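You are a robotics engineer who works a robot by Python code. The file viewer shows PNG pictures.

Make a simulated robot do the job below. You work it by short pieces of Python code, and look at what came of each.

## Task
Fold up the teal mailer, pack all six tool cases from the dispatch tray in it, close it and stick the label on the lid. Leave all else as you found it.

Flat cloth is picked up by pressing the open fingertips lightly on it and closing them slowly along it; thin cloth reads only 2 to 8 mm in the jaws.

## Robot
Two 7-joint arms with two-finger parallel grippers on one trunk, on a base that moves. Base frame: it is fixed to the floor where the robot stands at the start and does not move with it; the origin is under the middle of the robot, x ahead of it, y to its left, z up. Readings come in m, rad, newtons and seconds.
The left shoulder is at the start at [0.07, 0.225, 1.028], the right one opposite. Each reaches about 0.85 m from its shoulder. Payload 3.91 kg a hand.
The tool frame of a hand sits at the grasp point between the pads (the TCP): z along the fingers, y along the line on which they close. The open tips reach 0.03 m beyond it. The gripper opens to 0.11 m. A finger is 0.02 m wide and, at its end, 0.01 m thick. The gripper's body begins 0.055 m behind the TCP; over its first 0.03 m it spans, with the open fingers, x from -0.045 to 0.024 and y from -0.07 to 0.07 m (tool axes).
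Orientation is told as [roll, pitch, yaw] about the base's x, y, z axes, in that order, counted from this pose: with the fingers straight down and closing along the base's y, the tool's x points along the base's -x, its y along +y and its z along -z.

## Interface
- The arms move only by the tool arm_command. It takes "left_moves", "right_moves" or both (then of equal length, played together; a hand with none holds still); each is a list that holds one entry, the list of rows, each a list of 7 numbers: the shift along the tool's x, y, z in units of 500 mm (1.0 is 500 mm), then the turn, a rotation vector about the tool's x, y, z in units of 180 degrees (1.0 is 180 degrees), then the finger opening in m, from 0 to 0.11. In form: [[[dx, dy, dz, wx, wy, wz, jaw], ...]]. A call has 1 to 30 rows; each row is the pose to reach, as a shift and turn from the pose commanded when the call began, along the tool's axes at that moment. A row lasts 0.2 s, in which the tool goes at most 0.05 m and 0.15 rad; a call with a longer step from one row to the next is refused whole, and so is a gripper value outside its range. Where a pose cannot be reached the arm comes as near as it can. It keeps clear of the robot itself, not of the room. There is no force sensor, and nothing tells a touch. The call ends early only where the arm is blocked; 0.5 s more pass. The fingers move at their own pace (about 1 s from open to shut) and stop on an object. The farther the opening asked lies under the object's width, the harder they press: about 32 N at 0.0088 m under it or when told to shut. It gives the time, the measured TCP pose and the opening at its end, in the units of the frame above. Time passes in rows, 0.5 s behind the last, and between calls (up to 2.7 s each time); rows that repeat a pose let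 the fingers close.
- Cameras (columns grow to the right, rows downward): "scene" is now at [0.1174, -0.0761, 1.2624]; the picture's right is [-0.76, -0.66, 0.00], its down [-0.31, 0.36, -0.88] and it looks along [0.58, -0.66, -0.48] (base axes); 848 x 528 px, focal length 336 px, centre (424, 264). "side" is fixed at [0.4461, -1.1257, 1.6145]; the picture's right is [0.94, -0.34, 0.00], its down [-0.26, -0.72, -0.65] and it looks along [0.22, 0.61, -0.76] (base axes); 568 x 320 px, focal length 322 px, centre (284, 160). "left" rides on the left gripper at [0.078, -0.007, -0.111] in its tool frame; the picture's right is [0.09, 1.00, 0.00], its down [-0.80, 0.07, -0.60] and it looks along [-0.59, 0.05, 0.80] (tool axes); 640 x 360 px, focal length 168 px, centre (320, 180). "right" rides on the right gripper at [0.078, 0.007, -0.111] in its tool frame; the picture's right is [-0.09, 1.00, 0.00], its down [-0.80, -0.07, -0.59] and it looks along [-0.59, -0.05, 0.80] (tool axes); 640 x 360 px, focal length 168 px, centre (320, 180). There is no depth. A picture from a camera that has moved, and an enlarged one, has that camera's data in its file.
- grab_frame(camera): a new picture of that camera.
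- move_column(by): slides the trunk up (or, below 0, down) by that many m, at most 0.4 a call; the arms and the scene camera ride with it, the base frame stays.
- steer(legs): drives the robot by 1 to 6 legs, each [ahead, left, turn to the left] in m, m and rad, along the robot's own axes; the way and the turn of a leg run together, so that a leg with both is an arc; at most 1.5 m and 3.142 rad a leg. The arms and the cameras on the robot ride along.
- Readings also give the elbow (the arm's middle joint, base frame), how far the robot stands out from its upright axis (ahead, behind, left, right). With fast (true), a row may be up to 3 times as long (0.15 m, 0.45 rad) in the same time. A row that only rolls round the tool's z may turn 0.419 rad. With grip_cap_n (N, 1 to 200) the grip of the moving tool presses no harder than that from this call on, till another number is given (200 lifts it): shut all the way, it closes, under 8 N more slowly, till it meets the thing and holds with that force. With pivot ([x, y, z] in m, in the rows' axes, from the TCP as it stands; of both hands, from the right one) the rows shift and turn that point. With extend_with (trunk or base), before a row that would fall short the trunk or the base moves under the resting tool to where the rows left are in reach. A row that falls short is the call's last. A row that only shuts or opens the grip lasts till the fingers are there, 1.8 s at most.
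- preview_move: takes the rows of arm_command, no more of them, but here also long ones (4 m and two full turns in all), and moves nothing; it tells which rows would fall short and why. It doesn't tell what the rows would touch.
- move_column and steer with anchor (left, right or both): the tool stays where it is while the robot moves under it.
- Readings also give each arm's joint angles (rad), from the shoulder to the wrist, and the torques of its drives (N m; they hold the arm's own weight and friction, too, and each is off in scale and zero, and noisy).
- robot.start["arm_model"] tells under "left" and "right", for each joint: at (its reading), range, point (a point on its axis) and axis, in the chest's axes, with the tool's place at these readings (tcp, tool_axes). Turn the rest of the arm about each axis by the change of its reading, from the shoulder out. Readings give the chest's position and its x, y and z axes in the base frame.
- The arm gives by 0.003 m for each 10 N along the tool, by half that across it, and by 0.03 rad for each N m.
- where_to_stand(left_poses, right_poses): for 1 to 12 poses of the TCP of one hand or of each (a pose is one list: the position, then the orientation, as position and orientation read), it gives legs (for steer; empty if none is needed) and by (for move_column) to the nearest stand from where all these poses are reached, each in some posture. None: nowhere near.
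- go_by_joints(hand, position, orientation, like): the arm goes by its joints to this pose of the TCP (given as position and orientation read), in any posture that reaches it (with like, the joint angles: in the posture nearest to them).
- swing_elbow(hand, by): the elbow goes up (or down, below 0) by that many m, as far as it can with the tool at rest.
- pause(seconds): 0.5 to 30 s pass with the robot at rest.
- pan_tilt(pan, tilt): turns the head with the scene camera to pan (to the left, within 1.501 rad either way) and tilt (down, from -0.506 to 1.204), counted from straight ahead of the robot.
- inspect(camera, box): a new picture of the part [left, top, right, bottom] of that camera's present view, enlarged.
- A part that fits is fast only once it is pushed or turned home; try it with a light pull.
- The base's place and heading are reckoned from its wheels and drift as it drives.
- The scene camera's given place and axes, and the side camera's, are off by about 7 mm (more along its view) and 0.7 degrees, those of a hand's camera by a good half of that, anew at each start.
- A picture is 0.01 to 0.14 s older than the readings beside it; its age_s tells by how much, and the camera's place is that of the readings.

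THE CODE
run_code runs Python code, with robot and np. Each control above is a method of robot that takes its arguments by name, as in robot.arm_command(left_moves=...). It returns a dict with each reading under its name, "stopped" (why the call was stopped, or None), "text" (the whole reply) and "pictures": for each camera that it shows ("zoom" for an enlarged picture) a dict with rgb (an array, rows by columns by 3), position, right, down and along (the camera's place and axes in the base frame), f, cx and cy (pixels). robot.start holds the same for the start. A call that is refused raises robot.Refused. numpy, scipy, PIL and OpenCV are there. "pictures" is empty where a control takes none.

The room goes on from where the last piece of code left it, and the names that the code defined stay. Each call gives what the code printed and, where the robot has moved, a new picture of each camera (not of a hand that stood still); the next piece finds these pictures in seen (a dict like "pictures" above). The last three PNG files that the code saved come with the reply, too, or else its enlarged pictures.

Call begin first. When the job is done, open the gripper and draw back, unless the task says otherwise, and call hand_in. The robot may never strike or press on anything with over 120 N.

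Request:
begin()

```text
The code runs in /workdir/runs/start0.
t: 0.0
left_position: [0.376, -0.0053, 0.9725]
left_orientation: [0.002, 0.001, 0.002]
left_grip_width: 0.1099
left_joint angles: [2.597, 0.206, -1.967, 1.883, -1.077, 0.901, -3.007]
left_joint torques: [14.18, 6.03, 3.97, -7.83, 0.1, -0.02, -0.02]
left_elbow: [0.234, 0.2682, 1.2785]
right_position: [0.2787, -0.4295, 1.0187]
right_orientation: [0.002, 0.0, 0.001]
right_grip_width: 0.11
right_joint angles: [0.468, 2.539, -0.192, 2.086, -1.463, 0.944, 1.801]
right_joint torques: [2.42, 7.79, 4.76, -6.26, 0.01, 0.02, 0.04]
right_elbow: [-0.0251, -0.3934, 1.2565]
trunk travel left (down, up): [-0.523, 0.417]
robot x, y, heading: [0.0006, -0.001, -0.005]
stands out: [0.421, 0.265, 0.331, 0.5]
chest position: [0.0031, -0.0026, 1.0278]
chest axes: [[1.0, 0.0, -0.0024], [0.0, 1.0, 0.0016], [0.0024, -0.0016, 1.0]]
head pan, tilt: [-0.855, 0.497]
at 0 s; pictures: scene, right, left, side
```

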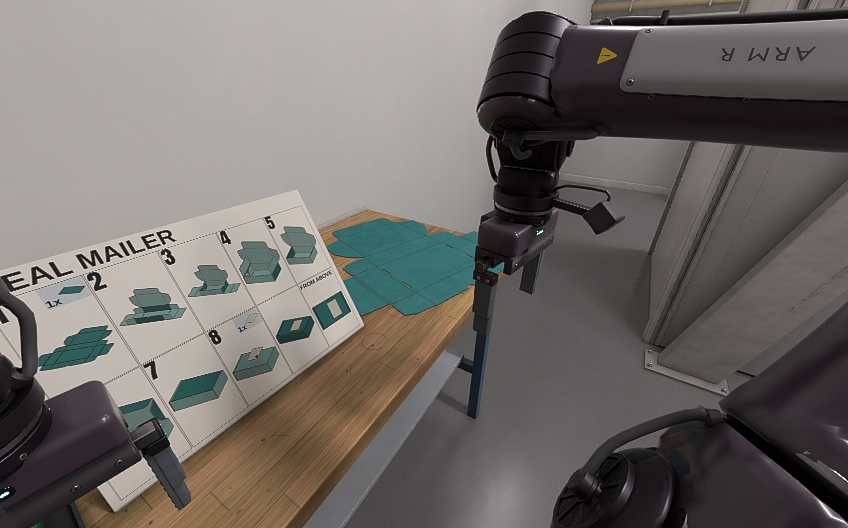

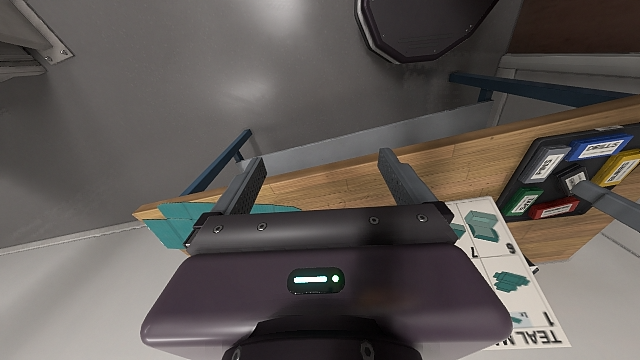

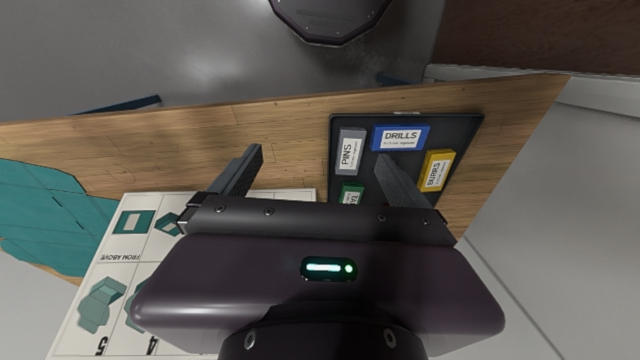

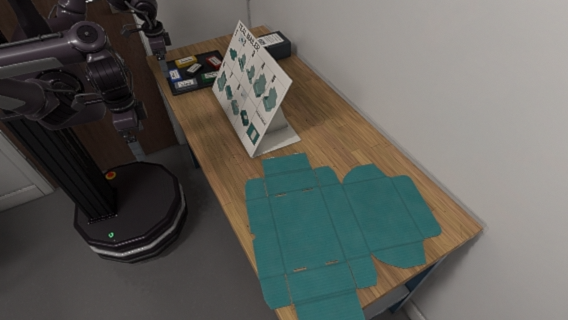

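```python
import json
print({k:(v if k!='pictures' else None) for k,v in robot.start.items() if k not in('text',)})
r=robot.inspect(camera='scene',box=[0,180,380,520])
print(r['text'])
r=robot.inspect(camera='side',box=[220,130,500,320])
```

```text
{'stopped': None, 't': 0.0, 'left_position': [0.376, -0.0053, 0.9725], 'left_orientation': [0.002, 0.001, 0.002], 'left_grip_width': 0.1099, 'left_joint angles': [2.597, 0.206, -1.967, 1.883, -1.077, 0.901, -3.007], 'left_joint torques': [14.18, 6.03, 3.97, -7.83, 0.1, -0.02, -0.02], 'left_elbow': [0.234, 0.2682, 1.2785], 'right_position': [0.2787, -0.4295, 1.0187], 'right_orientation': [0.002, 0.0, 0.001], 'right_grip_width': 0.11, 'right_joint angles': [0.468, 2.539, -0.192, 2.086, -1.463, 0.944, 1.801], 'right_joint torques': [2.42, 7.79, 4.76, -6.26, 0.01, 0.02, 0.04], 'right_elbow': [-0.0251, -0.3934, 1.2565], 'trunk travel left (down, up)': [-0.523, 0.417], 'robot x, y, heading': [0.0006, -0.001, -0.005], 'stands out': [0.421, 0.265, 0.331, 0.5], 'chest position': [0.0031, -0.0026, 1.0278], 'chest axes': [[1.0, 0.0, -0.0024], [0.0, 1.0, 0.0016], [0.0024, -0.0016, 1.0]], 'head pan, tilt': [-0.855, 0.497], 'pictures': None, 'arm_model': {'left': {'at': [2.59688, 0.20543, -1.96629, 1.88251, -1.07652, 0.90129, -3.00685], 'range': [[-1.15192, 2.96706], [-0.40143, 2.56563], [-2.56563, 2.56563], [0.03491, 2.51327], [-1.46608, 1.46608], [-2.00713, 2.00713], [-3.00197, 3.00197]], 'point': [[0.0676, 0.1566, 0.0001], [0.0676, 0.2266, 0.0], [0.113, 0.2451, 0.0754], [0.2277, 0.2702, 0.2507], [0.3117, 0.0055, 0.1834], [0.3701, -0.0025, 0.137], [0.3703, -0.0026, 0.082]], 'axis': [[0.0, -1.0, 0.0016], [-0.8565, 0.0008, 0.5162], [-0.5053, -0.2054, -0.8381], [0.7497, 0.3764, -0.5443], [-0.612, 0.0816, -0.7866], [0.1342, 0.991, -0.0016],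 [-0.0038, 0.0021, 1.0]], 'slides': [False, False, False, False, False, False, False], 'tcp': [0.3708, -0.0029, -0.0529], 'tool_axes': [[-1.0, -0.0001, -0.0038], [-0.0001, 1.0, -0.0021], [0.0038, -0.0021, -1.0]]}, 'right': {'at': [0.4681, 2.53963, -0.19286, 2.08567, -1.46206, 0.94457, 1.80153], 'range': [[-1.15192, 2.96706], [-0.40143, 2.56563], [-2.56563, 2.56563], [0.03491, 2.51327], [-1.46608, 1.46608], [-2.00713, 2.00713], [-3.00197, 3.00197]], 'point': [[0.0676, -0.1534, 0.0006], [0.0676, -0.2234, 0.0007], [0.0339, -0.2742, 0.0669], [-0.026, -0.396, 0.2284], [0.2582, -0.3672, 0.2278], [0.2723, -0.4264, 0.184], [0.2726, -0.4265, 0.129]], 'axis': [[0.0, -1.0, 0.0016], [-0.8914, -0.0007, -0.4532], [-0.3736, -0.5651, 0.7356], [-0.0811, 0.8099, 0.5809], [0.1298, -0.5693, 0.8118], [0.9736, 0.2284, 0.0044], [0.0049, -0.0015, -1.0]], 'slides': [False, False, False, False, False, False, False], 'tcp': [0.2732, -0.4267, -0.006], 'tool_axes': [[-1.0, 0.0004, -0.0049], [0.0004, 1.0, -0.0015], [0.0049, -0.0015, -1.0]]}}}
1.55 times; it has an f, cx and cy of its own
at 0 s; pictures: 002_zoom.png, 003_zoom.png
```

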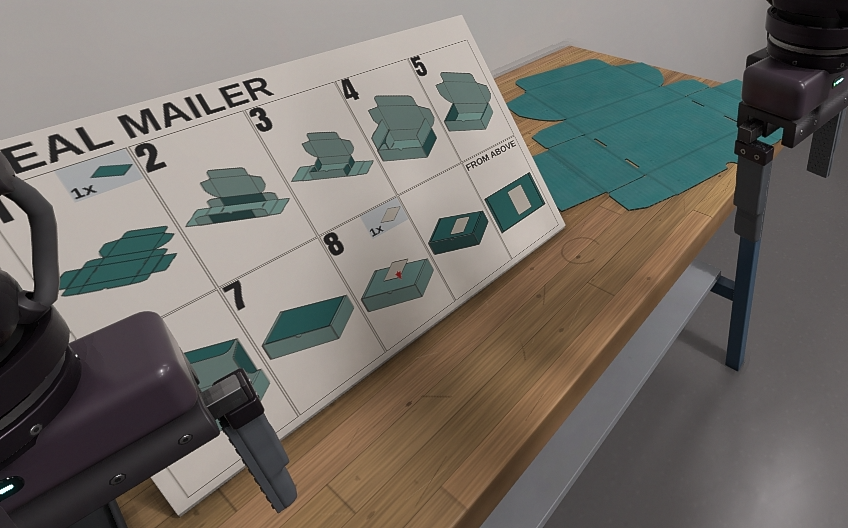

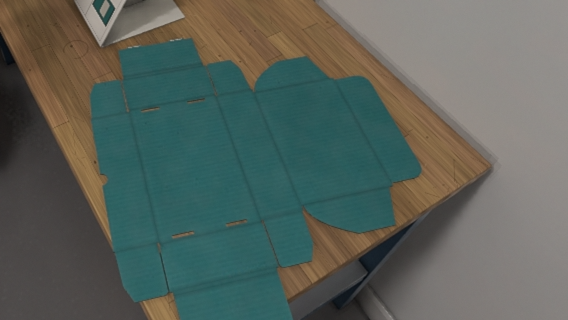

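```python
from scipy.spatial.transform import Rotation as Rot
from PIL import Image
import cv2
R0=np.array([[-1,0,0],[0,1,0],[0,0,-1.]])
def rpy2R(o): return Rot.from_euler('xyz',o).as_matrix()@R0
def R2rpy(R): return Rot.from_matrix(R@R0.T).as_euler('xyz')
S={}
def upd(r):
    for k,v in r.items():
        if k not in('pictures','text'): S[k]=v
    return r
upd(robot.start)
def save(p,name,scale=1):
    im=Image.fromarray(np.asarray(p['rgb']).astype(np.uint8))
    if scale!=1: im=im.resize((int(im.width*scale),int(im.height*scale)),Image.LANCZOS)
    im.save(name)
r=upd(robot.pan_tilt(pan=-0.4,tilt=0.55))
print(r['text'])
```

```text
t: 1.3
left_position: [0.376, -0.005, 0.9722]
left_orientation: [0.002, 0.001, 0.002]
left_grip_width: 0.1099
left_joint angles: [2.597, 0.204, -1.967, 1.881, -1.077, 0.902, -3.007]
left_joint torques: [14.13, 5.86, 3.95, -8.0, 0.1, -0.01, -0.03]
left_elbow: [0.234, 0.2682, 1.2785]
right_position: [0.2788, -0.4296, 1.0189]
right_orientation: [0.002, 0.0, 0.001]
right_grip_width: 0.11
right_joint angles: [0.466, 2.539, -0.192, 2.084, -1.463, 0.946, 1.799]
right_joint torques: [2.18, 7.83, 4.82, -6.47, 0.0, 0.02, 0.03]
right_elbow: [-0.0217, -0.3976, 1.257]
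trunk travel left (down, up): [-0.523, 0.417]
robot x, y, heading: [0.0006, -0.001, -0.005]
stands out: [0.422, 0.265, 0.331, 0.5]
chest position: [0.0032, -0.0026, 1.0278]
chest axes: [[1.0, 0.0, -0.0024], [0.0, 1.0, 0.0016], [0.0024, -0.0016, 1.0]]
head pan, tilt: [-0.401, 0.548]
at 1 s; pictures: scene, side
```

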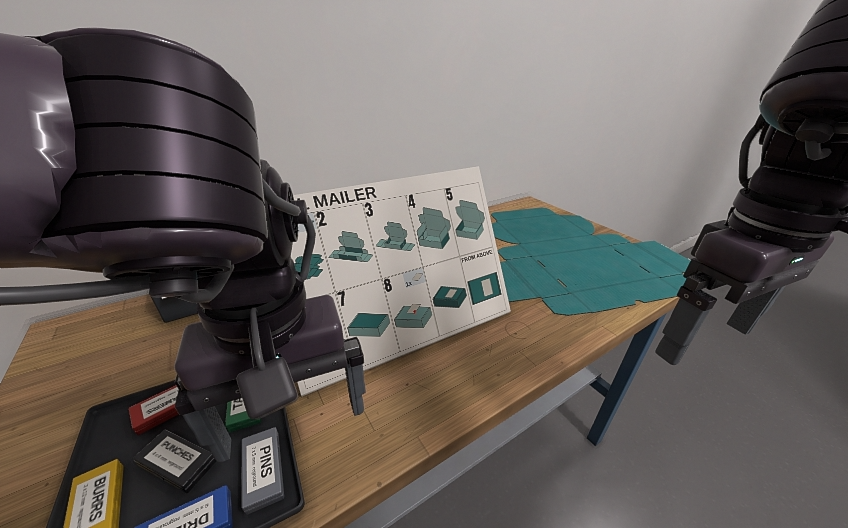

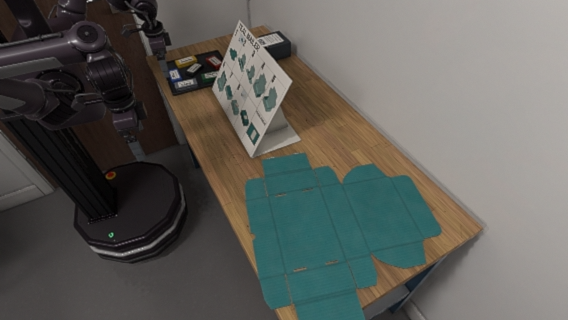

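```python
CMD={}
def meas(h): return np.array(S[h+'_position']), rpy2R(S[h+'_orientation'])
def sync(h=None):
    for k in ([h] if h else ['left','right']): CMD[k]=meas(k)
sync()
JAW={'left':0.11,'right':0.11}
def interp(p0,Ra,p1,Rb,j0,j1,v=0.04,w=0.12,n=None):
    rv=Rot.from_matrix(Ra.T@Rb).as_rotvec()
    if n is None: n=max(1,int(np.ceil(max(np.linalg.norm(p1-p0)/v,np.linalg.norm(rv)/w)-1e-6)))
    return [(p0+(p1-p0)*i/n,Ra@Rot.from_rotvec(rv*i/n).as_matrix(),j1) for i in range(1,n+1)]
def torows(h,poses):
    p0,Ra=CMD[h]
    return [list(map(float,np.r_[Ra.T@(p-p0)/0.5,Rot.from_matrix(Ra.T@R).as_rotvec()/np.pi,j])) for p,R,j in poses]
def brief():
    for h in('left','right'):
        print(h,np.round(S[h+'_position'],4),np.round(S[h+'_orientation'],3),'jaw',S[h+'_grip_width'],'err',np.round((meas(h)[0]-CMD[h][0])*1000,1))
def play(L=None,Rr=None,**kw):
    n=max(len(L or []),len(Rr or []))
    seqs={}
    if L: seqs['left']=L+[L[-1]]*(n-len(L))
    if Rr: seqs['right']=Rr+[Rr[-1]]*(n-len(Rr))
    for i in range(0,n,30):
        a={h+'_moves':[torows(h,s[i:i+30])] for h,s in seqs.items()}
        r=upd(robot.arm_command(**a,**kw))
        global LAST; LAST=r
        for h,s in seqs.items():
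            e=s[i:i+30][-1]; CMD[h]=(e[0].copy(),e[1].copy()); JAW[h]=e[2]
        extra=[l for l in r['text'].split('\n') if not l.startswith(('t:','left_','right_','trunk travel','robot x','stands out','chest ','head pan','at '))]
        if r['stopped'] or extra:
            print('STOP:',r['stopped'],extra)
            if r['stopped']:
                for h in seqs: sync(h)
                return False
    return True
def path(h,wps,v=0.04,w=0.12):
    p,R=CMD[h]; j=JAW[h]; out=[]
    for wp in wps:
        p1=p if wp[0] is None else np.array(wp[0],float)
        R1=R if len(wp)<2 or wp[1] is None else wp[1]
        j1=j if len(wp)<3 or wp[2] is None else wp[2]
        out+=interp(p,R,p1,R1,j,j1,v,w); p,R,j=p1,R1,j1
    return out
def mv(h,*wps,v=0.04,w=0.12,**kw):
    s=path(h,wps,v,w)
    return play(L=s,**kw) if h=='left' else play(Rr=s,**kw)
def ray(p,u,v):
    d=np.array(p['along'])+np.array(p['right'])*(u-p['cx'])/p['f']+np.array(p['down'])*(v-p['cy'])/p['f']
    return np.array(p['position']),d/np.linalg.norm(d)
def onz(p,u,v,z):
    o,d=ray(p,u,v); return o+d*(z-o[2])/d[2]
def proj(p,X):
    d=np.array(X)-np.array(p['position']); z=d@np.array(p['along'])
    return np.stack([p['cx']+p['f']*(d@np.array(p['right']))/z,p['cy']+p['f']*(d@np.array(p['down']))/z],-1)
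def tri(*obs):
    A=np.zeros((3,3));b=np.zeros(3)
    for p,u,v in obs:
        o,d=ray(p,u,v);M=np.eye(3)-np.outer(d,d);A+=M;b+=M@o
    X=np.linalg.solve(A,b)
    return X,[np.round(proj(p,X)-[u,v],1) for p,u,v in obs]
P={}
P['s0']=robot.start['pictures']['scene'];P['side0']=robot.start['pictures']['side'];P['s1']=seen['scene']
r=upd(robot.pan_tilt(pan=0.8,tilt=0.6)); save(r['pictures']['scene'],'a.png'); P['s2']=r['pictures']['scene']
r=upd(robot.pan_tilt(pan=-1.5,tilt=0.7)); P['s3']=r['pictures']['scene']
print({k:v for k,v in P['s3'].items() if k!='rgb'})
```

```text
Traceback (most recent call last):
  File "code3", line 63, in <module>
    r=upd(robot.pan_tilt(pan=0.8,tilt=0.6)); save(r['pictures']['scene'],'a.png'); P['s2']=r['pictures']['scene']
                                                  ~~~~~~~~~~~~~^^^^^^^^^
KeyError: 'scene'
at 3 s; pictures: scene, side
```

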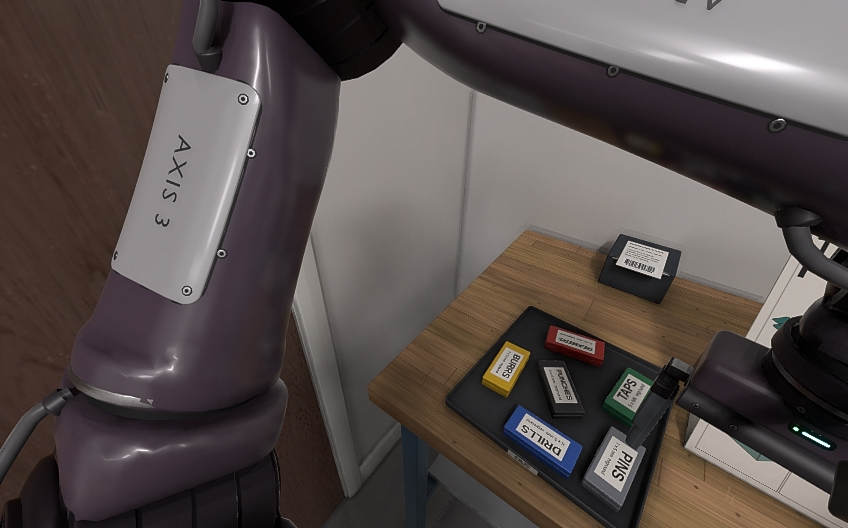

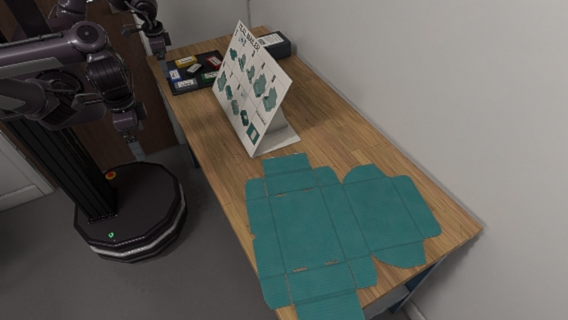

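```python
def grab(c):
    r=robot.grab_frame(camera=c); return r['pictures'][c]
def zoom(c,box):
    r=robot.inspect(camera=c,box=list(map(int,box))); return r['pictures']['zoom']
P['s2']=grab('scene')
print({k:v for k,v in P['s2'].items() if k!='rgb'})
z=zoom('scene',[420,200,760,528]); save(z,'a.png')
r=upd(robot.pan_tilt(pan=-1.5,tilt=0.7)); P['s3']=grab('scene')
print(tri((P['s0'],365,208),(P['side0'],484,228)))
print(tri((P['s1'],509,314),(P['side0'],251,157)))
print(tri((P['s1'],479,167),(P['side0'],292,82)))
```

```text
{'position': array([0.1192, 0.0664, 1.2525]), 'right': array([ 0.7177, -0.6964, -0.0028]), 'down': array([-0.3962, -0.4051, -0.824 ]), 'along': array([ 0.5727,  0.5924, -0.5666]), 'f': 336.4, 'cx': 424.0, 'cy': 264.0, 'age_s': 0.028}
(array([ 1.13010517, -0.89691819,  0.80862873]), [array([2.2, 1.7]), array([ 1.9, -3.3])])
(array([ 0.5799406 , -0.42046   ,  0.79432499]), [array([-0.1, -0.1]), array([-0. ,  0.1])])
(array([ 0.72729842, -0.41252664,  1.06325338]), [array([1.4, 2.2]), array([ 0.7, -1.8])])
at 6 s; pictures: scene, side, a.png
```

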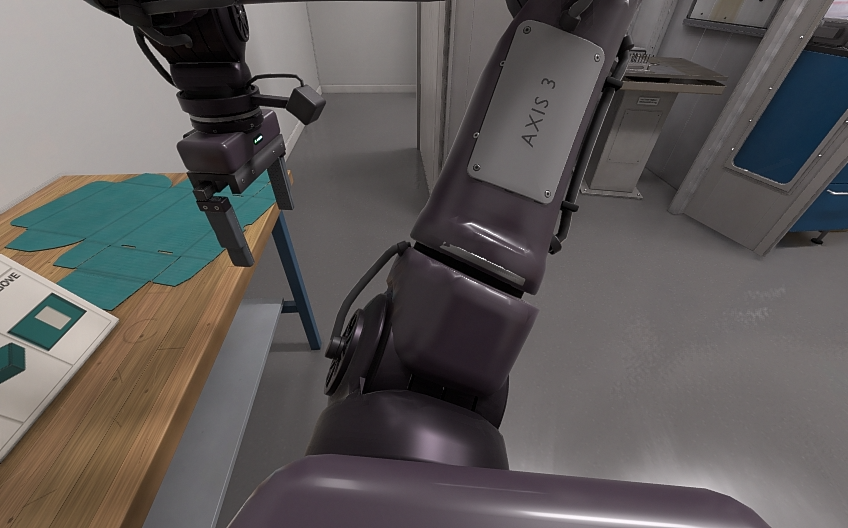

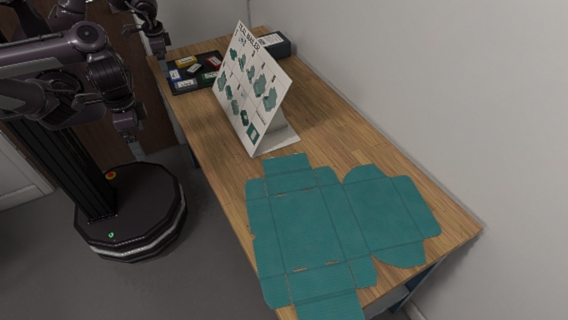

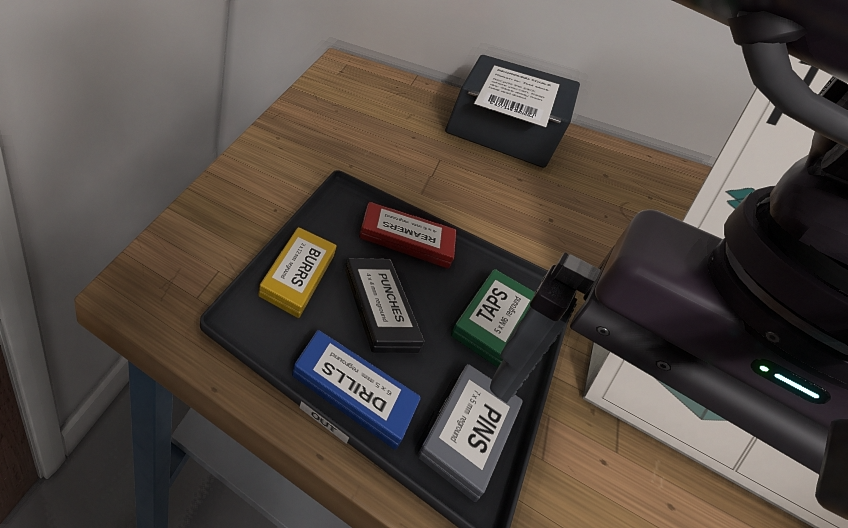

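```python
ZT=0.79
for n,(k,u,v) in dict(FL=('s2',368,385),BL=('s2',527,229),BR=('side0',484,228),f1=('side0',147,57),f2=('side0',280,318),f3=('s1',330,505),f4=('s1',660,314),bdR=('s1',509,314),bdL=('s2',684,451),wall=('s2',460,290)).items():
    print(n,np.round(onz(P[k],u,v,ZT),3))
print(robot.preview_move(left_moves=[torows('left',path('left',[([0.3,0.25,1.0],)]))])['text'])
mv('left',([0.3,0.25,1.0],))
brief()
upd(robot.pan_tilt(pan=-0.35,tilt=0.55))
```

```text
FL [0.286 0.368 0.79 ]
BL [0.92  0.471 0.79 ]
BR [ 1.133 -0.898  0.79 ]
f1 [0.296 0.334 0.79 ]
f2 [ 0.507 -0.927  0.79 ]
f3 [ 0.368 -0.01   0.79 ]
f4 [ 0.458 -0.721  0.79 ]
bdR [ 0.584 -0.424  0.79 ]
bdL [ 0.528 -0.011  0.79 ]
wall [0.573 0.423 0.79 ]
left hand would fall short: row 3, 4, 5, 6, 7 (row 3: joint 1, 7 at its end (1 is at the shoulder); short by 0.01 m and 0.0 rad; another posture of the arm reaches the last pose; with extend_with the robot looks for a place from which the rows are in reach)
STOP: None ['left hand out of reach, approached as far as the arm can: row 3 (row 3: joint 1, 7 at its end (1 is at the shoulder); short by 0.011 m and 0.0 rad)', "left joints allow a turn about the tool's z of: [0.0, -6.109]"]
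left [0.3435 0.0932 0.9826] [0.002 0.001 0.002] jaw 0.1099 err [  43.5 -156.8  -17.4]
right [ 0.2788 -0.4296  1.0189] [0.002 0.    0.001] jaw 0.11 err [0. 0. 0.]
at 9 s; pictures: scene, left, side
```

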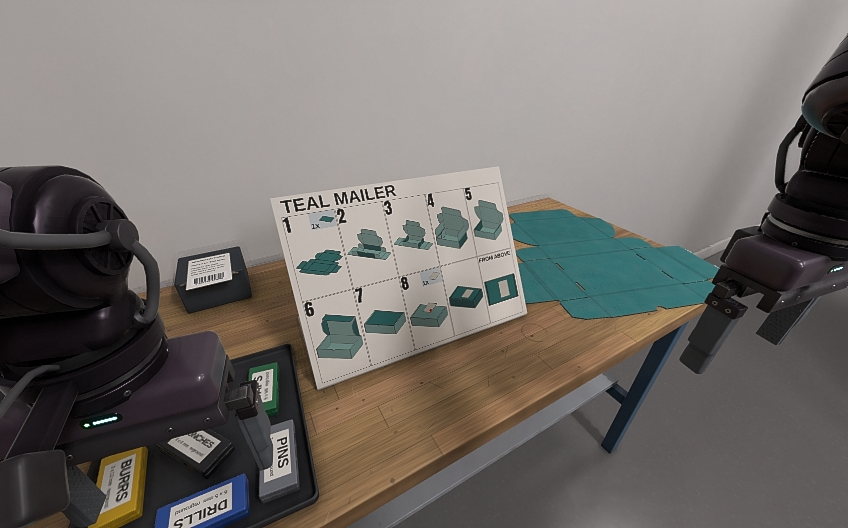

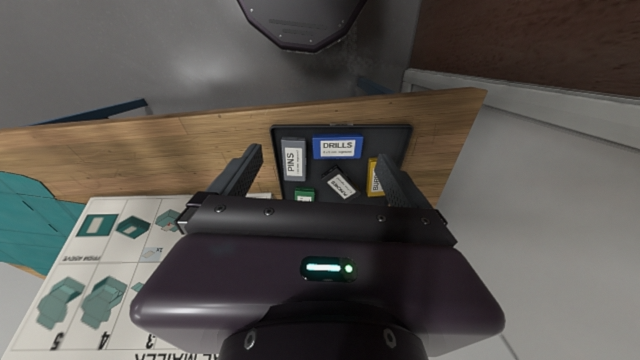

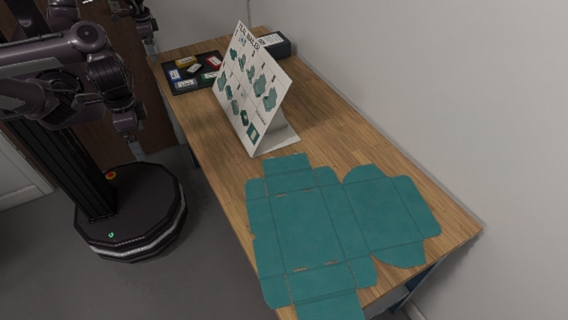

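```python
def play(L=None,Rr=None,**kw):
    global LAST
    n=max(len(L or []),len(Rr or []))
    seqs={}
    if L: seqs['left']=L+[L[-1]]*(n-len(L))
    if Rr: seqs['right']=Rr+[Rr[-1]]*(n-len(Rr))
    for i in range(0,n,30):
        a={h+'_moves':[torows(h,s[i:i+30])] for h,s in seqs.items()}
        r=upd(robot.arm_command(**a,**kw)); LAST=r
        for h,s in seqs.items():
            e=s[i:i+30][-1]; CMD[h]=(e[0].copy(),e[1].copy()); JAW[h]=e[2]
        extra=[l for l in r['text'].split('\n') if not l.startswith(('t:','left_','right_','trunk travel','robot x','stands out','chest ','head pan','at ')) and 'joints allow' not in l]
        if r['stopped'] or extra:
            print('NOTE:',r['stopped'],extra)
            if r['stopped'] or any('out of reach' in e for e in extra):
                for h in seqs: sync(h)
                return False
    return True
sync()
save(zoom('scene',[275,200,400,290]),'a.png')
save(zoom('scene',[390,180,515,265]),'b.png')
save(zoom('scene',[295,285,425,375]),'c.png')
```

```text
at 9 s; pictures: a.png, b.png, c.png
```

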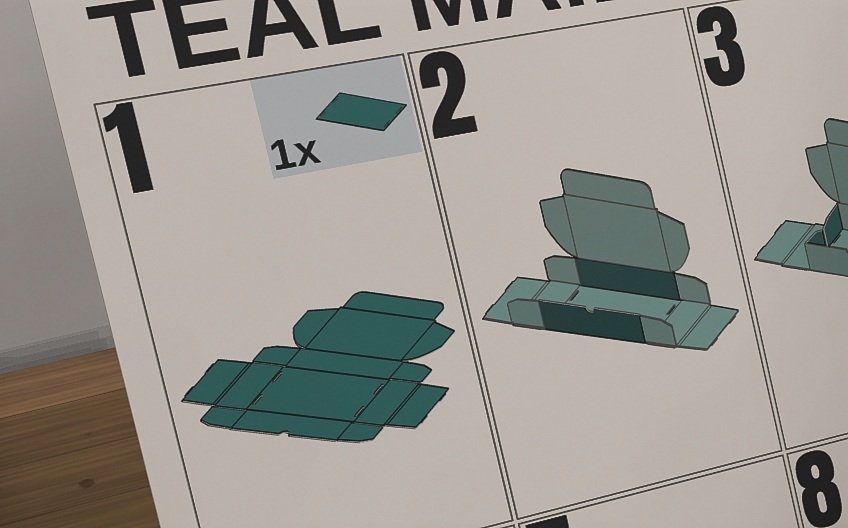

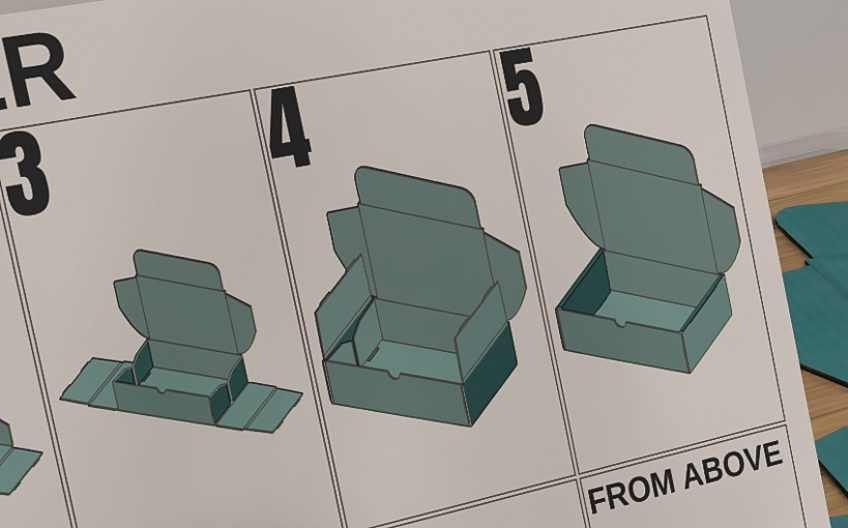

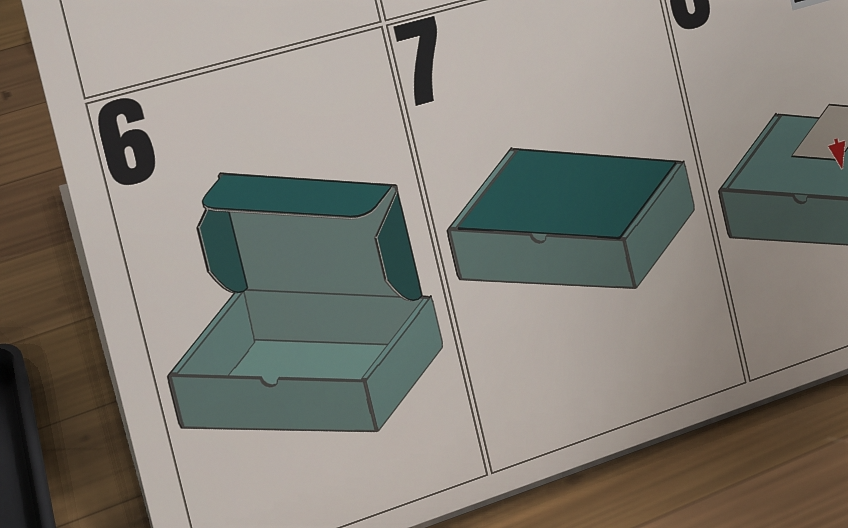

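```python
save(zoom('scene',[400,250,530,340]),'a.png')
save(zoom('scene',[150,230,280,320]),'b.png')
save(zoom('scene',[500,190,730,330]),'c.png')
```

```text
at 9 s; pictures: a.png, b.png, c.png
```

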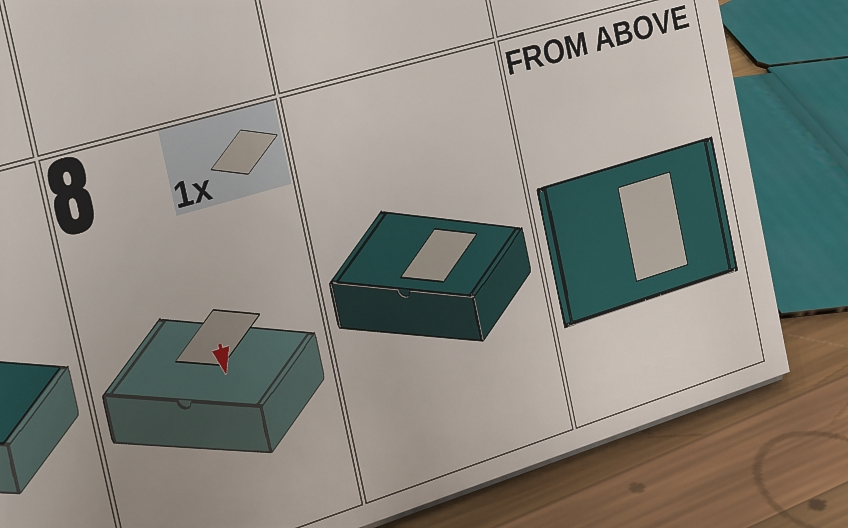

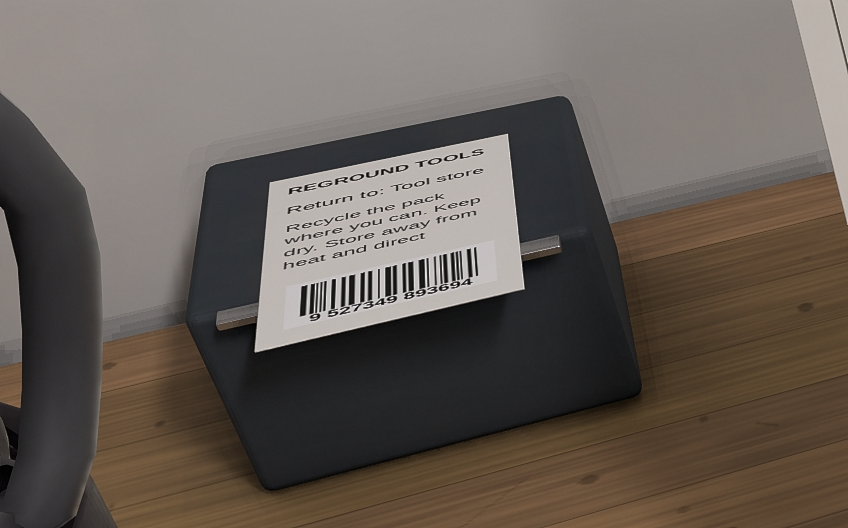

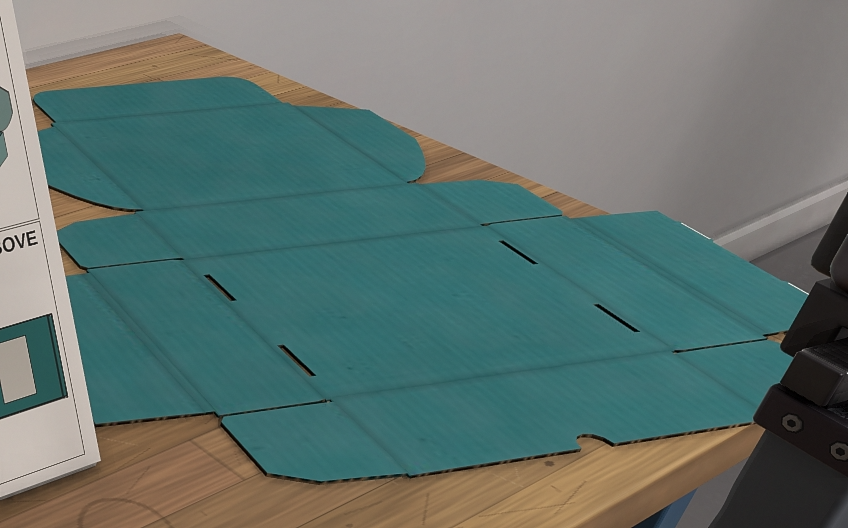

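```python
th=0.167
T=Rot.from_euler('z',th).as_matrix()
def tf(p): return np.round(T.T@np.array(p),3)
for n,(u,v) in dict(a=(645,350),b=(648,372),c=(728,394),d=(642,340),leg=(474,418)).items(): print(n,tf(onz(P['s0'],u,v,0)))
for n,(u,v) in dict(a=(425,210),b=(585,195),c=(670,212),d=(760,258),leg=(315,350)).items(): print(n,tf(onz(P['s3'],u,v,0)))
sz=zoom('side',[220,130,500,320])
for n,(u,v) in dict(bFL=(130,112),bBL=(216,96),bFR=(158,243),bBR=(262,221),lidL=(255,92),lidtipL=(333,80),lidtipR=(391,184),tuck=(420,172),inL1=(120,49),inL2=(192,38),front=(103,178)).items(): print(n,tf(onz(sz,u,v,ZT)))
save(zoom('left',[0,0,640,360]),'a.png')
```

```text
a [-0.198 -1.867  0.   ]
b [-0.215 -1.697  0.   ]
c [-0.532 -1.735  0.   ]
d [-0.182 -1.95   0.   ]
leg [ 0.412 -1.012  0.   ]
a [-0.166 -2.159  0.   ]
b [-1.397 -2.264 -0.   ]
c [-1.881 -1.972  0.   ]
d [-2.073 -1.439  0.   ]
leg [ 0.432 -1.03   0.   ]
bFL [ 0.482 -0.679  0.79 ]
bBL [ 0.638 -0.725  0.79 ]
bFR [ 0.408 -0.913  0.79 ]
bBR [ 0.568 -0.963  0.79 ]
lidL [ 0.707 -0.753  0.79 ]
lidtipL [ 0.853 -0.803  0.79 ]
lidtipR [ 0.792 -1.016  0.79 ]
tuck [ 0.851 -1.023  0.79 ]
inL1 [ 0.534 -0.535  0.79 ]
inL2 [ 0.675 -0.58   0.79 ]
front [ 0.382 -0.773  0.79 ]
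at 9 s; pictures: a.png
```

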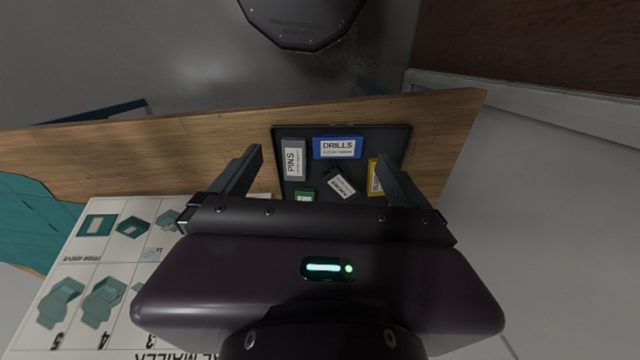

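```python
AM=robot.start['arm_model']
def chest(): return np.array(S['chest position']), np.array(S['chest axes']).T
def rodr(a,t):
    K=np.array([[0,-a[2],a[1]],[a[2],0,-a[0]],[-a[1],a[0],0]]); return np.eye(3)+np.sin(t)*K+(1-np.cos(t))*K@K
MOD={h:dict(at=np.array(AM[h]['at']),pt=np.array(AM[h]['point']),ax=np.array([np.array(a)/np.linalg.norm(a) for a in AM[h]['axis']]),tcp=np.array(AM[h]['tcp']),R=np.array(AM[h]['tool_axes']).T,rng=np.array(AM[h]['range'])) for h in('left','right')}
def fk(h,q,ch=None):
    m=MOD[h]; cp,cR=ch if ch is not None else chest()
    R=cR.copy(); t=cp.copy(); pts=[];axs=[]
    for i in range(7):
        pts.append(R@m['pt'][i]+t); axs.append(R@m['ax'][i])
        Ri=rodr(m['ax'][i],q[i]-m['at'][i]); t=t+R@(m['pt'][i]-Ri@m['pt'][i]); R=R@Ri
    return R@m['tcp']+t,R@m['R'],np.array(pts),np.array(axs)
for h in('left','right'):
    p,R,_,_=fk(h,S[h+'_joint angles']); print(p-meas(h)[0],Rot.from_matrix(R.T@meas(h)[1]).as_rotvec())
r=upd(robot.move_column(by=0.1)); sync()
# go to table frame (0.0,-0.75), heading th
goal=T@np.array([-0.02,-0.75,0])
r=upd(robot.steer(legs=[[-0.05,0,0],[goal[0]+0.05,goal[1],0]])); print(r['text']); sync()
upd(robot.pan_tilt(pan=0,tilt=0.75))
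```

```text
[-0.00068637  0.00097089  0.00161234] [-0.00198799  0.00062984 -0.00143335]
[-2.47451773e-03 -1.66056533e-05  1.68397104e-03] [-0.00381314  0.00072002 -0.00232914]
t: 15.8
left_position: [0.4594, -0.6343, 1.083]
left_orientation: [-0.004, 0.001, 0.012]
left_grip_width: 0.1099
left_joint angles: [2.962, 0.421, -2.278, 2.178, -0.831, 1.007, -3.014]
left_joint torques: [9.46, 0.35, 3.2, -9.16, 0.24, 0.09, 0.04]
left_elbow: [0.2474, -0.3945, 1.3982]
right_position: [0.3946, -1.1579, 1.1196]
right_orientation: [0.0, 0.0, 0.004]
right_grip_width: 0.11
right_joint angles: [0.464, 2.543, -0.188, 2.079, -1.468, 0.951, 1.794]
right_joint torques: [1.96, 6.98, 4.35, -6.66, 0.09, -0.08, -0.01]
right_elbow: [0.0922, -1.1273, 1.354]
trunk travel left (down, up): [-0.621, 0.319]
robot x, y, heading: [0.1152, -0.7318, 0.003]
stands out: [0.39, 0.265, 0.408, 0.499]
chest position: [0.1168, -0.7306, 1.1258]
chest axes: [[1.0, 0.0038, -0.0018], [-0.0038, 1.0, 0.0002], [0.0018, -0.0002, 1.0]]
head pan, tilt: [-0.351, 0.552]
at 17 s; pictures: scene, right, left, side
```

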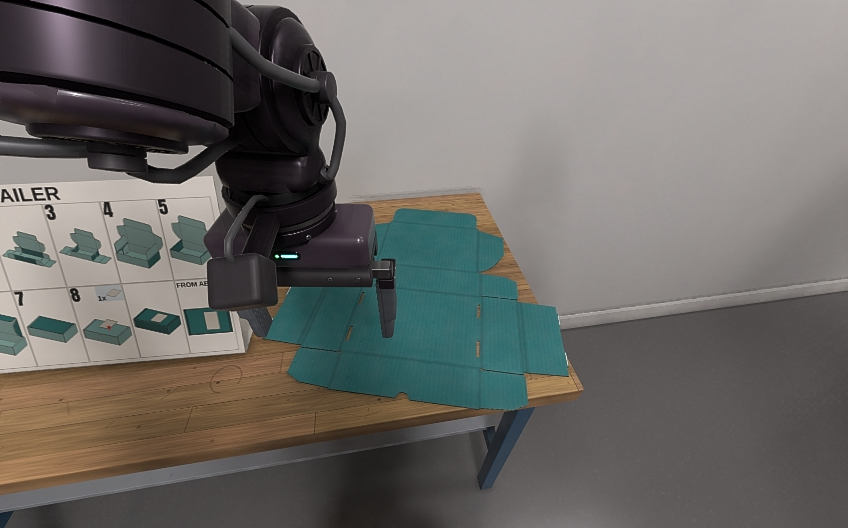

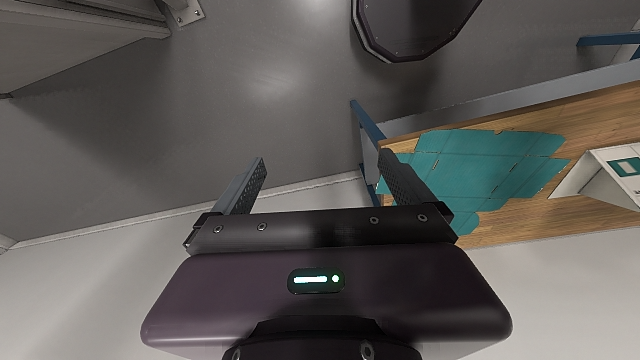

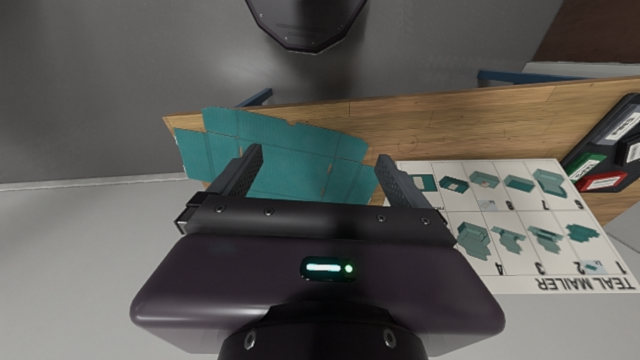

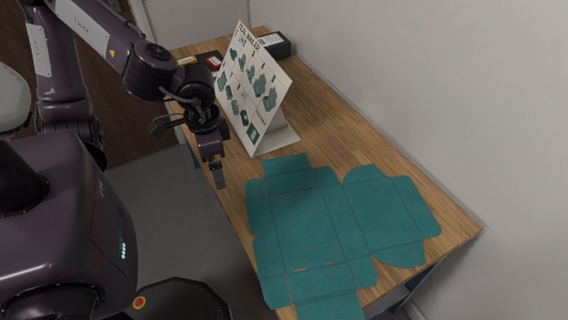

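```python
def ik(h,p,R,q0,ch=None,it=80,center=0.15):
    m=MOD[h]; lo,hi=m['rng'][:,0],m['rng'][:,1]; mid=(lo+hi)/2; half=(hi-lo)/2
    q=np.clip(np.array(q0,float),lo,hi)
    for k in range(it):
        pc,Rc,pts,axs=fk(h,q,ch)
        e=np.r_[p-pc,0.3*Rot.from_matrix(R@Rc.T).as_rotvec()]
        J=np.vstack([np.cross(axs,pc-pts).T,0.3*axs.T])
        Jp=J.T@np.linalg.inv(J@J.T+1e-4*np.eye(6))
        g=-((q-mid)/half)**3/half
        dq=Jp@e+(np.eye(7)-Jp@J)@g*(center if k<it-10 else 0)
        s=np.abs(dq).max(); 
        if s>0.3: dq*=0.3/s
        q=np.clip(q+dq,lo,hi)
    pc,Rc,pts,axs=fk(h,q,ch)
    err=np.linalg.norm(p-pc)+0.3*np.linalg.norm(Rot.from_matrix(R@Rc.T).as_rotvec())
    return q,err,np.min(np.minimum(q-lo,hi-q)),pts[3]
rng=np.random.default_rng(0)
def iks(h,p,R,ch=None,n=14):
    m=MOD[h]; out=[]
    for i in range(n):
        q,e,mg,el=ik(h,np.array(p,float),R,rng.uniform(m['rng'][:,0],m['rng'][:,1]),ch)
        if e<0.002 and not any(np.abs(q-o[0]).max()<0.3 for o in out): out.append((q,mg,el))
    return sorted(out,key=lambda o:-o[1])
np.set_printoptions(precision=3,suppress=True,linewidth=160)
for cz in (1.15,1.3,1.42):
  for pitch in (0,-0.6):
    ch=(np.array([0,0,cz]),np.eye(3))
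    print('cz',cz,'pitch',pitch)
    for o in iks('left',[0.45,0.12,0.85],rpy2R([0,pitch,0]),ch): print('  L',o[0],round(o[1],2),o[2])
    for o in iks('right',[0.45,-0.12,0.85],rpy2R([0,pitch,0]),ch): print('  R',o[0],round(o[1],2),o[2])
```

```text
cz 1.15 pitch 0
  R [ 1.821  0.539 -2.011  1.826 -1.218  0.134  2.833] 0.17 [ 0.328 -0.362  1.209]
cz 1.15 pitch -0.6
  L [-0.021  0.342 -0.427  2.237 -0.247 -1.541  0.787] 0.28 [0.08  0.319 0.864]
  L [ 1.515  0.704 -1.775  2.162 -1.299 -0.761  2.974] 0.03 [0.308 0.406 1.133]
  R [ 0.116  0.479 -0.744  2.222  0.671 -1.551  0.189] 0.29 [ 0.114 -0.35   0.882]
  R [ 0.024  0.428 -0.588  2.239  0.265 -1.536  0.447] 0.27 [ 0.092 -0.338  0.874]
  R [ 1.494  0.721 -1.754  2.165 -1.3   -0.769  2.955] 0.05 [ 0.305 -0.407  1.13 ]
cz 1.3 pitch 0
  L [ 0.054 -0.026 -0.248  1.67  -0.077 -1.732  0.325] 0.27 [0.104 0.214 1.002]
  L [ 0.072  0.016 -0.343  1.665  0.236 -1.735  0.108] 0.27 [0.109 0.224 1.002]
  L [ 0.228  0.106 -0.624  1.547  1.126 -1.812 -0.517] 0.19 [0.152 0.246 1.012]
  L [ 1.169  0.526 -1.63   1.509 -1.283 -0.327  2.517] 0.18 [0.315 0.36  1.194]
  R [ 1.454  0.459 -2.049  1.567 -1.041 -0.1    2.676] 0.33 [ 0.342 -0.341  1.26 ]
  R [ 0.073  0.018 -0.347  1.664  0.275 -1.734  0.073] 0.27 [ 0.109 -0.223  1.003]
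  R [ 0.199  0.095 -0.58   1.569  1.026 -1.793 -0.456] 0.21 [ 0.144 -0.241  1.01 ]
  R [ 1.136  0.535 -1.582  1.506 -1.303 -0.352  2.496] 0.16 [ 0.311 -0.359  1.188]
cz 1.3 pitch -0.6
  L [-0.162  0.288 -0.586  1.898  0.458 -1.075  0.205] 0.62 [0.038 0.301 1.01 ]
  L [ 0.572  0.79  -1.295  1.902 -0.378 -1.099  1.714] 0.61 [0.194 0.426 1.114]
  L [ 0.039  0.572 -0.797  1.911  0.141 -1.134  0.813] 0.6 [0.092 0.376 1.041]
  R [ 1.085  0.744 -1.834  1.891 -0.572 -0.992  2.267] 0.62 [ 0.272 -0.412  1.188]
  R [-0.122  0.375 -0.63   1.904  0.367 -1.094  0.375] 0.61 [ 0.05  -0.323  1.017]
  R [ 0.319  0.743 -1.052  1.911 -0.197 -1.123  1.374] 0.6 [ 0.151 -0.414  1.083]
  R [ 0.117  0.642 -0.864  1.914  0.015 -1.132  1.011] 0.6 [ 0.11  -0.391  1.055]
cz 1.42 pitch 0
  L [ 0.077 -0.045 -0.272  1.304  0.129 -1.392  0.147] 0.36 [0.111 0.207 1.123]
  L [ 0.759  0.394 -1.302  1.118 -1.11  -0.601  2.046] 0.36 [0.268 0.324 1.218]
  L [ 0.463  0.298 -0.75   1.115 -1.119 -0.986  1.676] 0.35 [0.211 0.301 1.167]
  L [ 0.093 -0.146 -0.247  1.258  0.58  -1.353 -0.308] 0.26 [0.115 0.178 1.127]
  R [ 0.2    0.117 -0.329  1.224 -0.752 -1.312  1.039] 0.52 [ 0.146 -0.253  1.132]
  R [ 0.129  0.054 -0.274  1.277 -0.458 -1.369  0.716] 0.46 [ 0.126 -0.235  1.126]
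  R [ 0.872  0.403 -1.508  1.136 -1.064 -0.465  2.159] 0.4 [ 0.286 -0.323  1.24 ]
  R [ 0.591  0.36  -0.991  1.109 -1.137 -0.806  1.853] 0.33 [ 0.237 -0.314  1.189]
  R [ 0.083 -0.113 -0.253  1.278  0.446 -1.37  -0.175] 0.29 [ 0.112 -0.185  1.126]
cz 1.42 pitch -0.6
  L [ 0.256  0.567 -1.166  1.516  0.168 -0.866  1.1  ] 0.97 [0.142 0.372 1.168]
  R [ 0.479  0.628 -1.445  1.519  0.07  -0.88   1.416] 0.99 [ 0.187 -0.384  1.197]
  R [ 0.057  0.452 -0.891  1.513  0.245 -0.824  0.78 ] 0.85 [ 0.096 -0.341  1.145]
  R [-0.145  0.2   -0.549  1.509  0.315 -0.747  0.321] 0.6 [ 0.042 -0.273  1.125]
at 17 s; pictures: none, as the robot has not moved
```

```python
r=upd(robot.move_column(by=0.25)); sync()
def gj(h,p,R,like=None):
    kw={} if like is None else dict(like=list(map(float,like)))
    r=upd(robot.go_by_joints(hand=h,position=list(map(float,p)),orientation=list(map(float,R2rpy(R))),**kw))
    extra=[l for l in r['text'].split('\n') if not l.startswith(('t:','left_','right_','trunk travel','robot x','stands out','chest ','head pan','at '))]
    if extra or r['stopped']: print('GJ',r['stopped'],extra)
    sync(h)
    if np.linalg.norm(CMD[h][0]-p)<0.004: CMD[h]=(np.array(p,float),R.copy())
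    print(h,'q',S[h+'_joint angles'])
for h,p in (('left',[0.50,-0.50,1.15]),('right',[0.50,-1.0,1.15])):
    R=rpy2R([0,-0.8,0])
    q,e,mg,el=ik(h,np.array(p),R,[0.1,0.45,-0.8,1.8,0.2,-1.0,0.7]); print(q,e,mg,el)
    try: gj(h,p,R,q)
    except robot.Refused as ex: print(ex)
upd(robot.pan_tilt(pan=0,tilt=0.95)); brief()
```

```text
[-0.542 -0.235  0.141  2.513 -0.374 -1.332  0.101] 0.13578390283459196 0.0 [ 0.052 -0.573  1.112]
it found no way there; nothing moved
[-0.369 -0.123 -0.062  2.513  0.931 -1.437 -1.014] 0.10413653336173148 0.0 [ 0.098 -0.917  1.088]
it found no way there; nothing moved
left [ 0.46  -0.636  1.334] [-0.002  0.001  0.011] jaw 0.1099 err [-0.1 -0.2  0.2]
right [ 0.396 -1.159  1.369] [0.002 0.002 0.004] jaw 0.11 err [0.2 2.1 1.5]
at 22 s; pictures: scene, right, left, side
```

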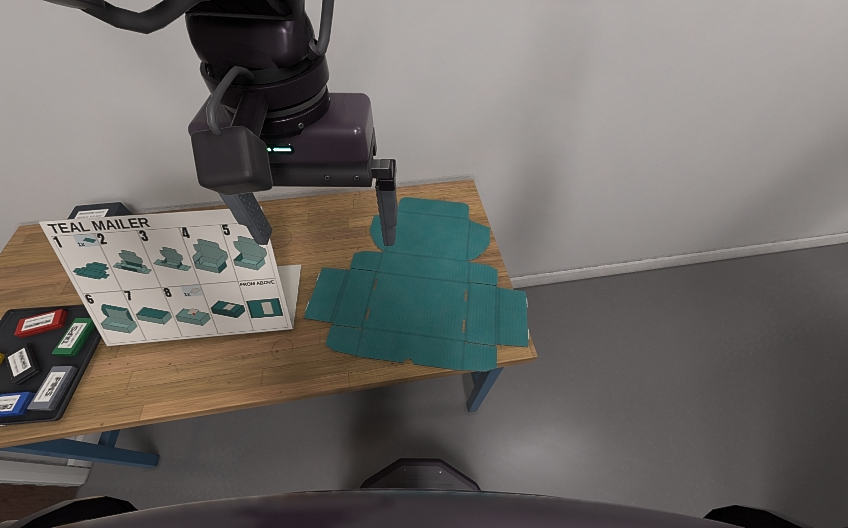

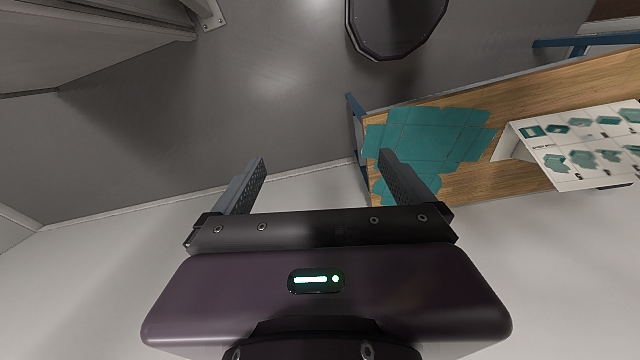

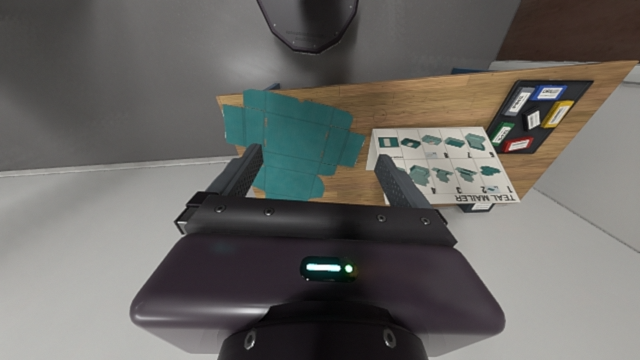

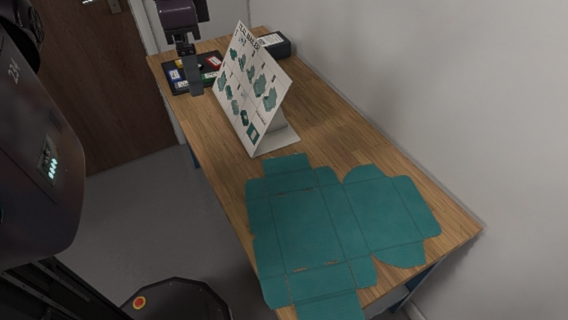

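```python
for h,p in (('right',[0.66,-1.08,1.15]),('left',[0.66,-0.56,1.2])):
    R=rpy2R([0,-0.8,0])
    q,e,mg,el=ik(h,np.array(p),R,[0.1,0.45,-0.8,1.8,0.2,-1.0,0.7]); print(q,e,mg,el)
    if e<0.003:
        try: gj(h,p,R,q)
        except robot.Refused as ex: print(ex)
brief()
```

```text
[ 0.213  1.224 -0.143  2.03  -0.982 -0.58   1.771] 3.5931822545446007e-16 0.48307978942551166 [ 0.229 -1.236  1.275]
right q [0.204, 1.232, -0.14, 2.04, -0.981, -0.579, 1.784]
[ 0.234  0.147 -0.23   2.178  0.015 -1.595  0.253] 5.869945164067418e-16 0.33483321996669035 [ 0.273 -0.465  1.091]
left q [1.897, 0.881, -1.845, 2.128, -1.148, -0.588, 2.724]
left [ 0.659 -0.56   1.2  ] [ 0.003 -0.802 -0.006] jaw 0.1099 err [-1.3 -0.2  0. ]
right [ 0.66  -1.079  1.151] [ 0.004 -0.794 -0.003] jaw 0.11 err [-0.1  1.   0.5]
at 32 s; pictures: scene, right, left, side
```

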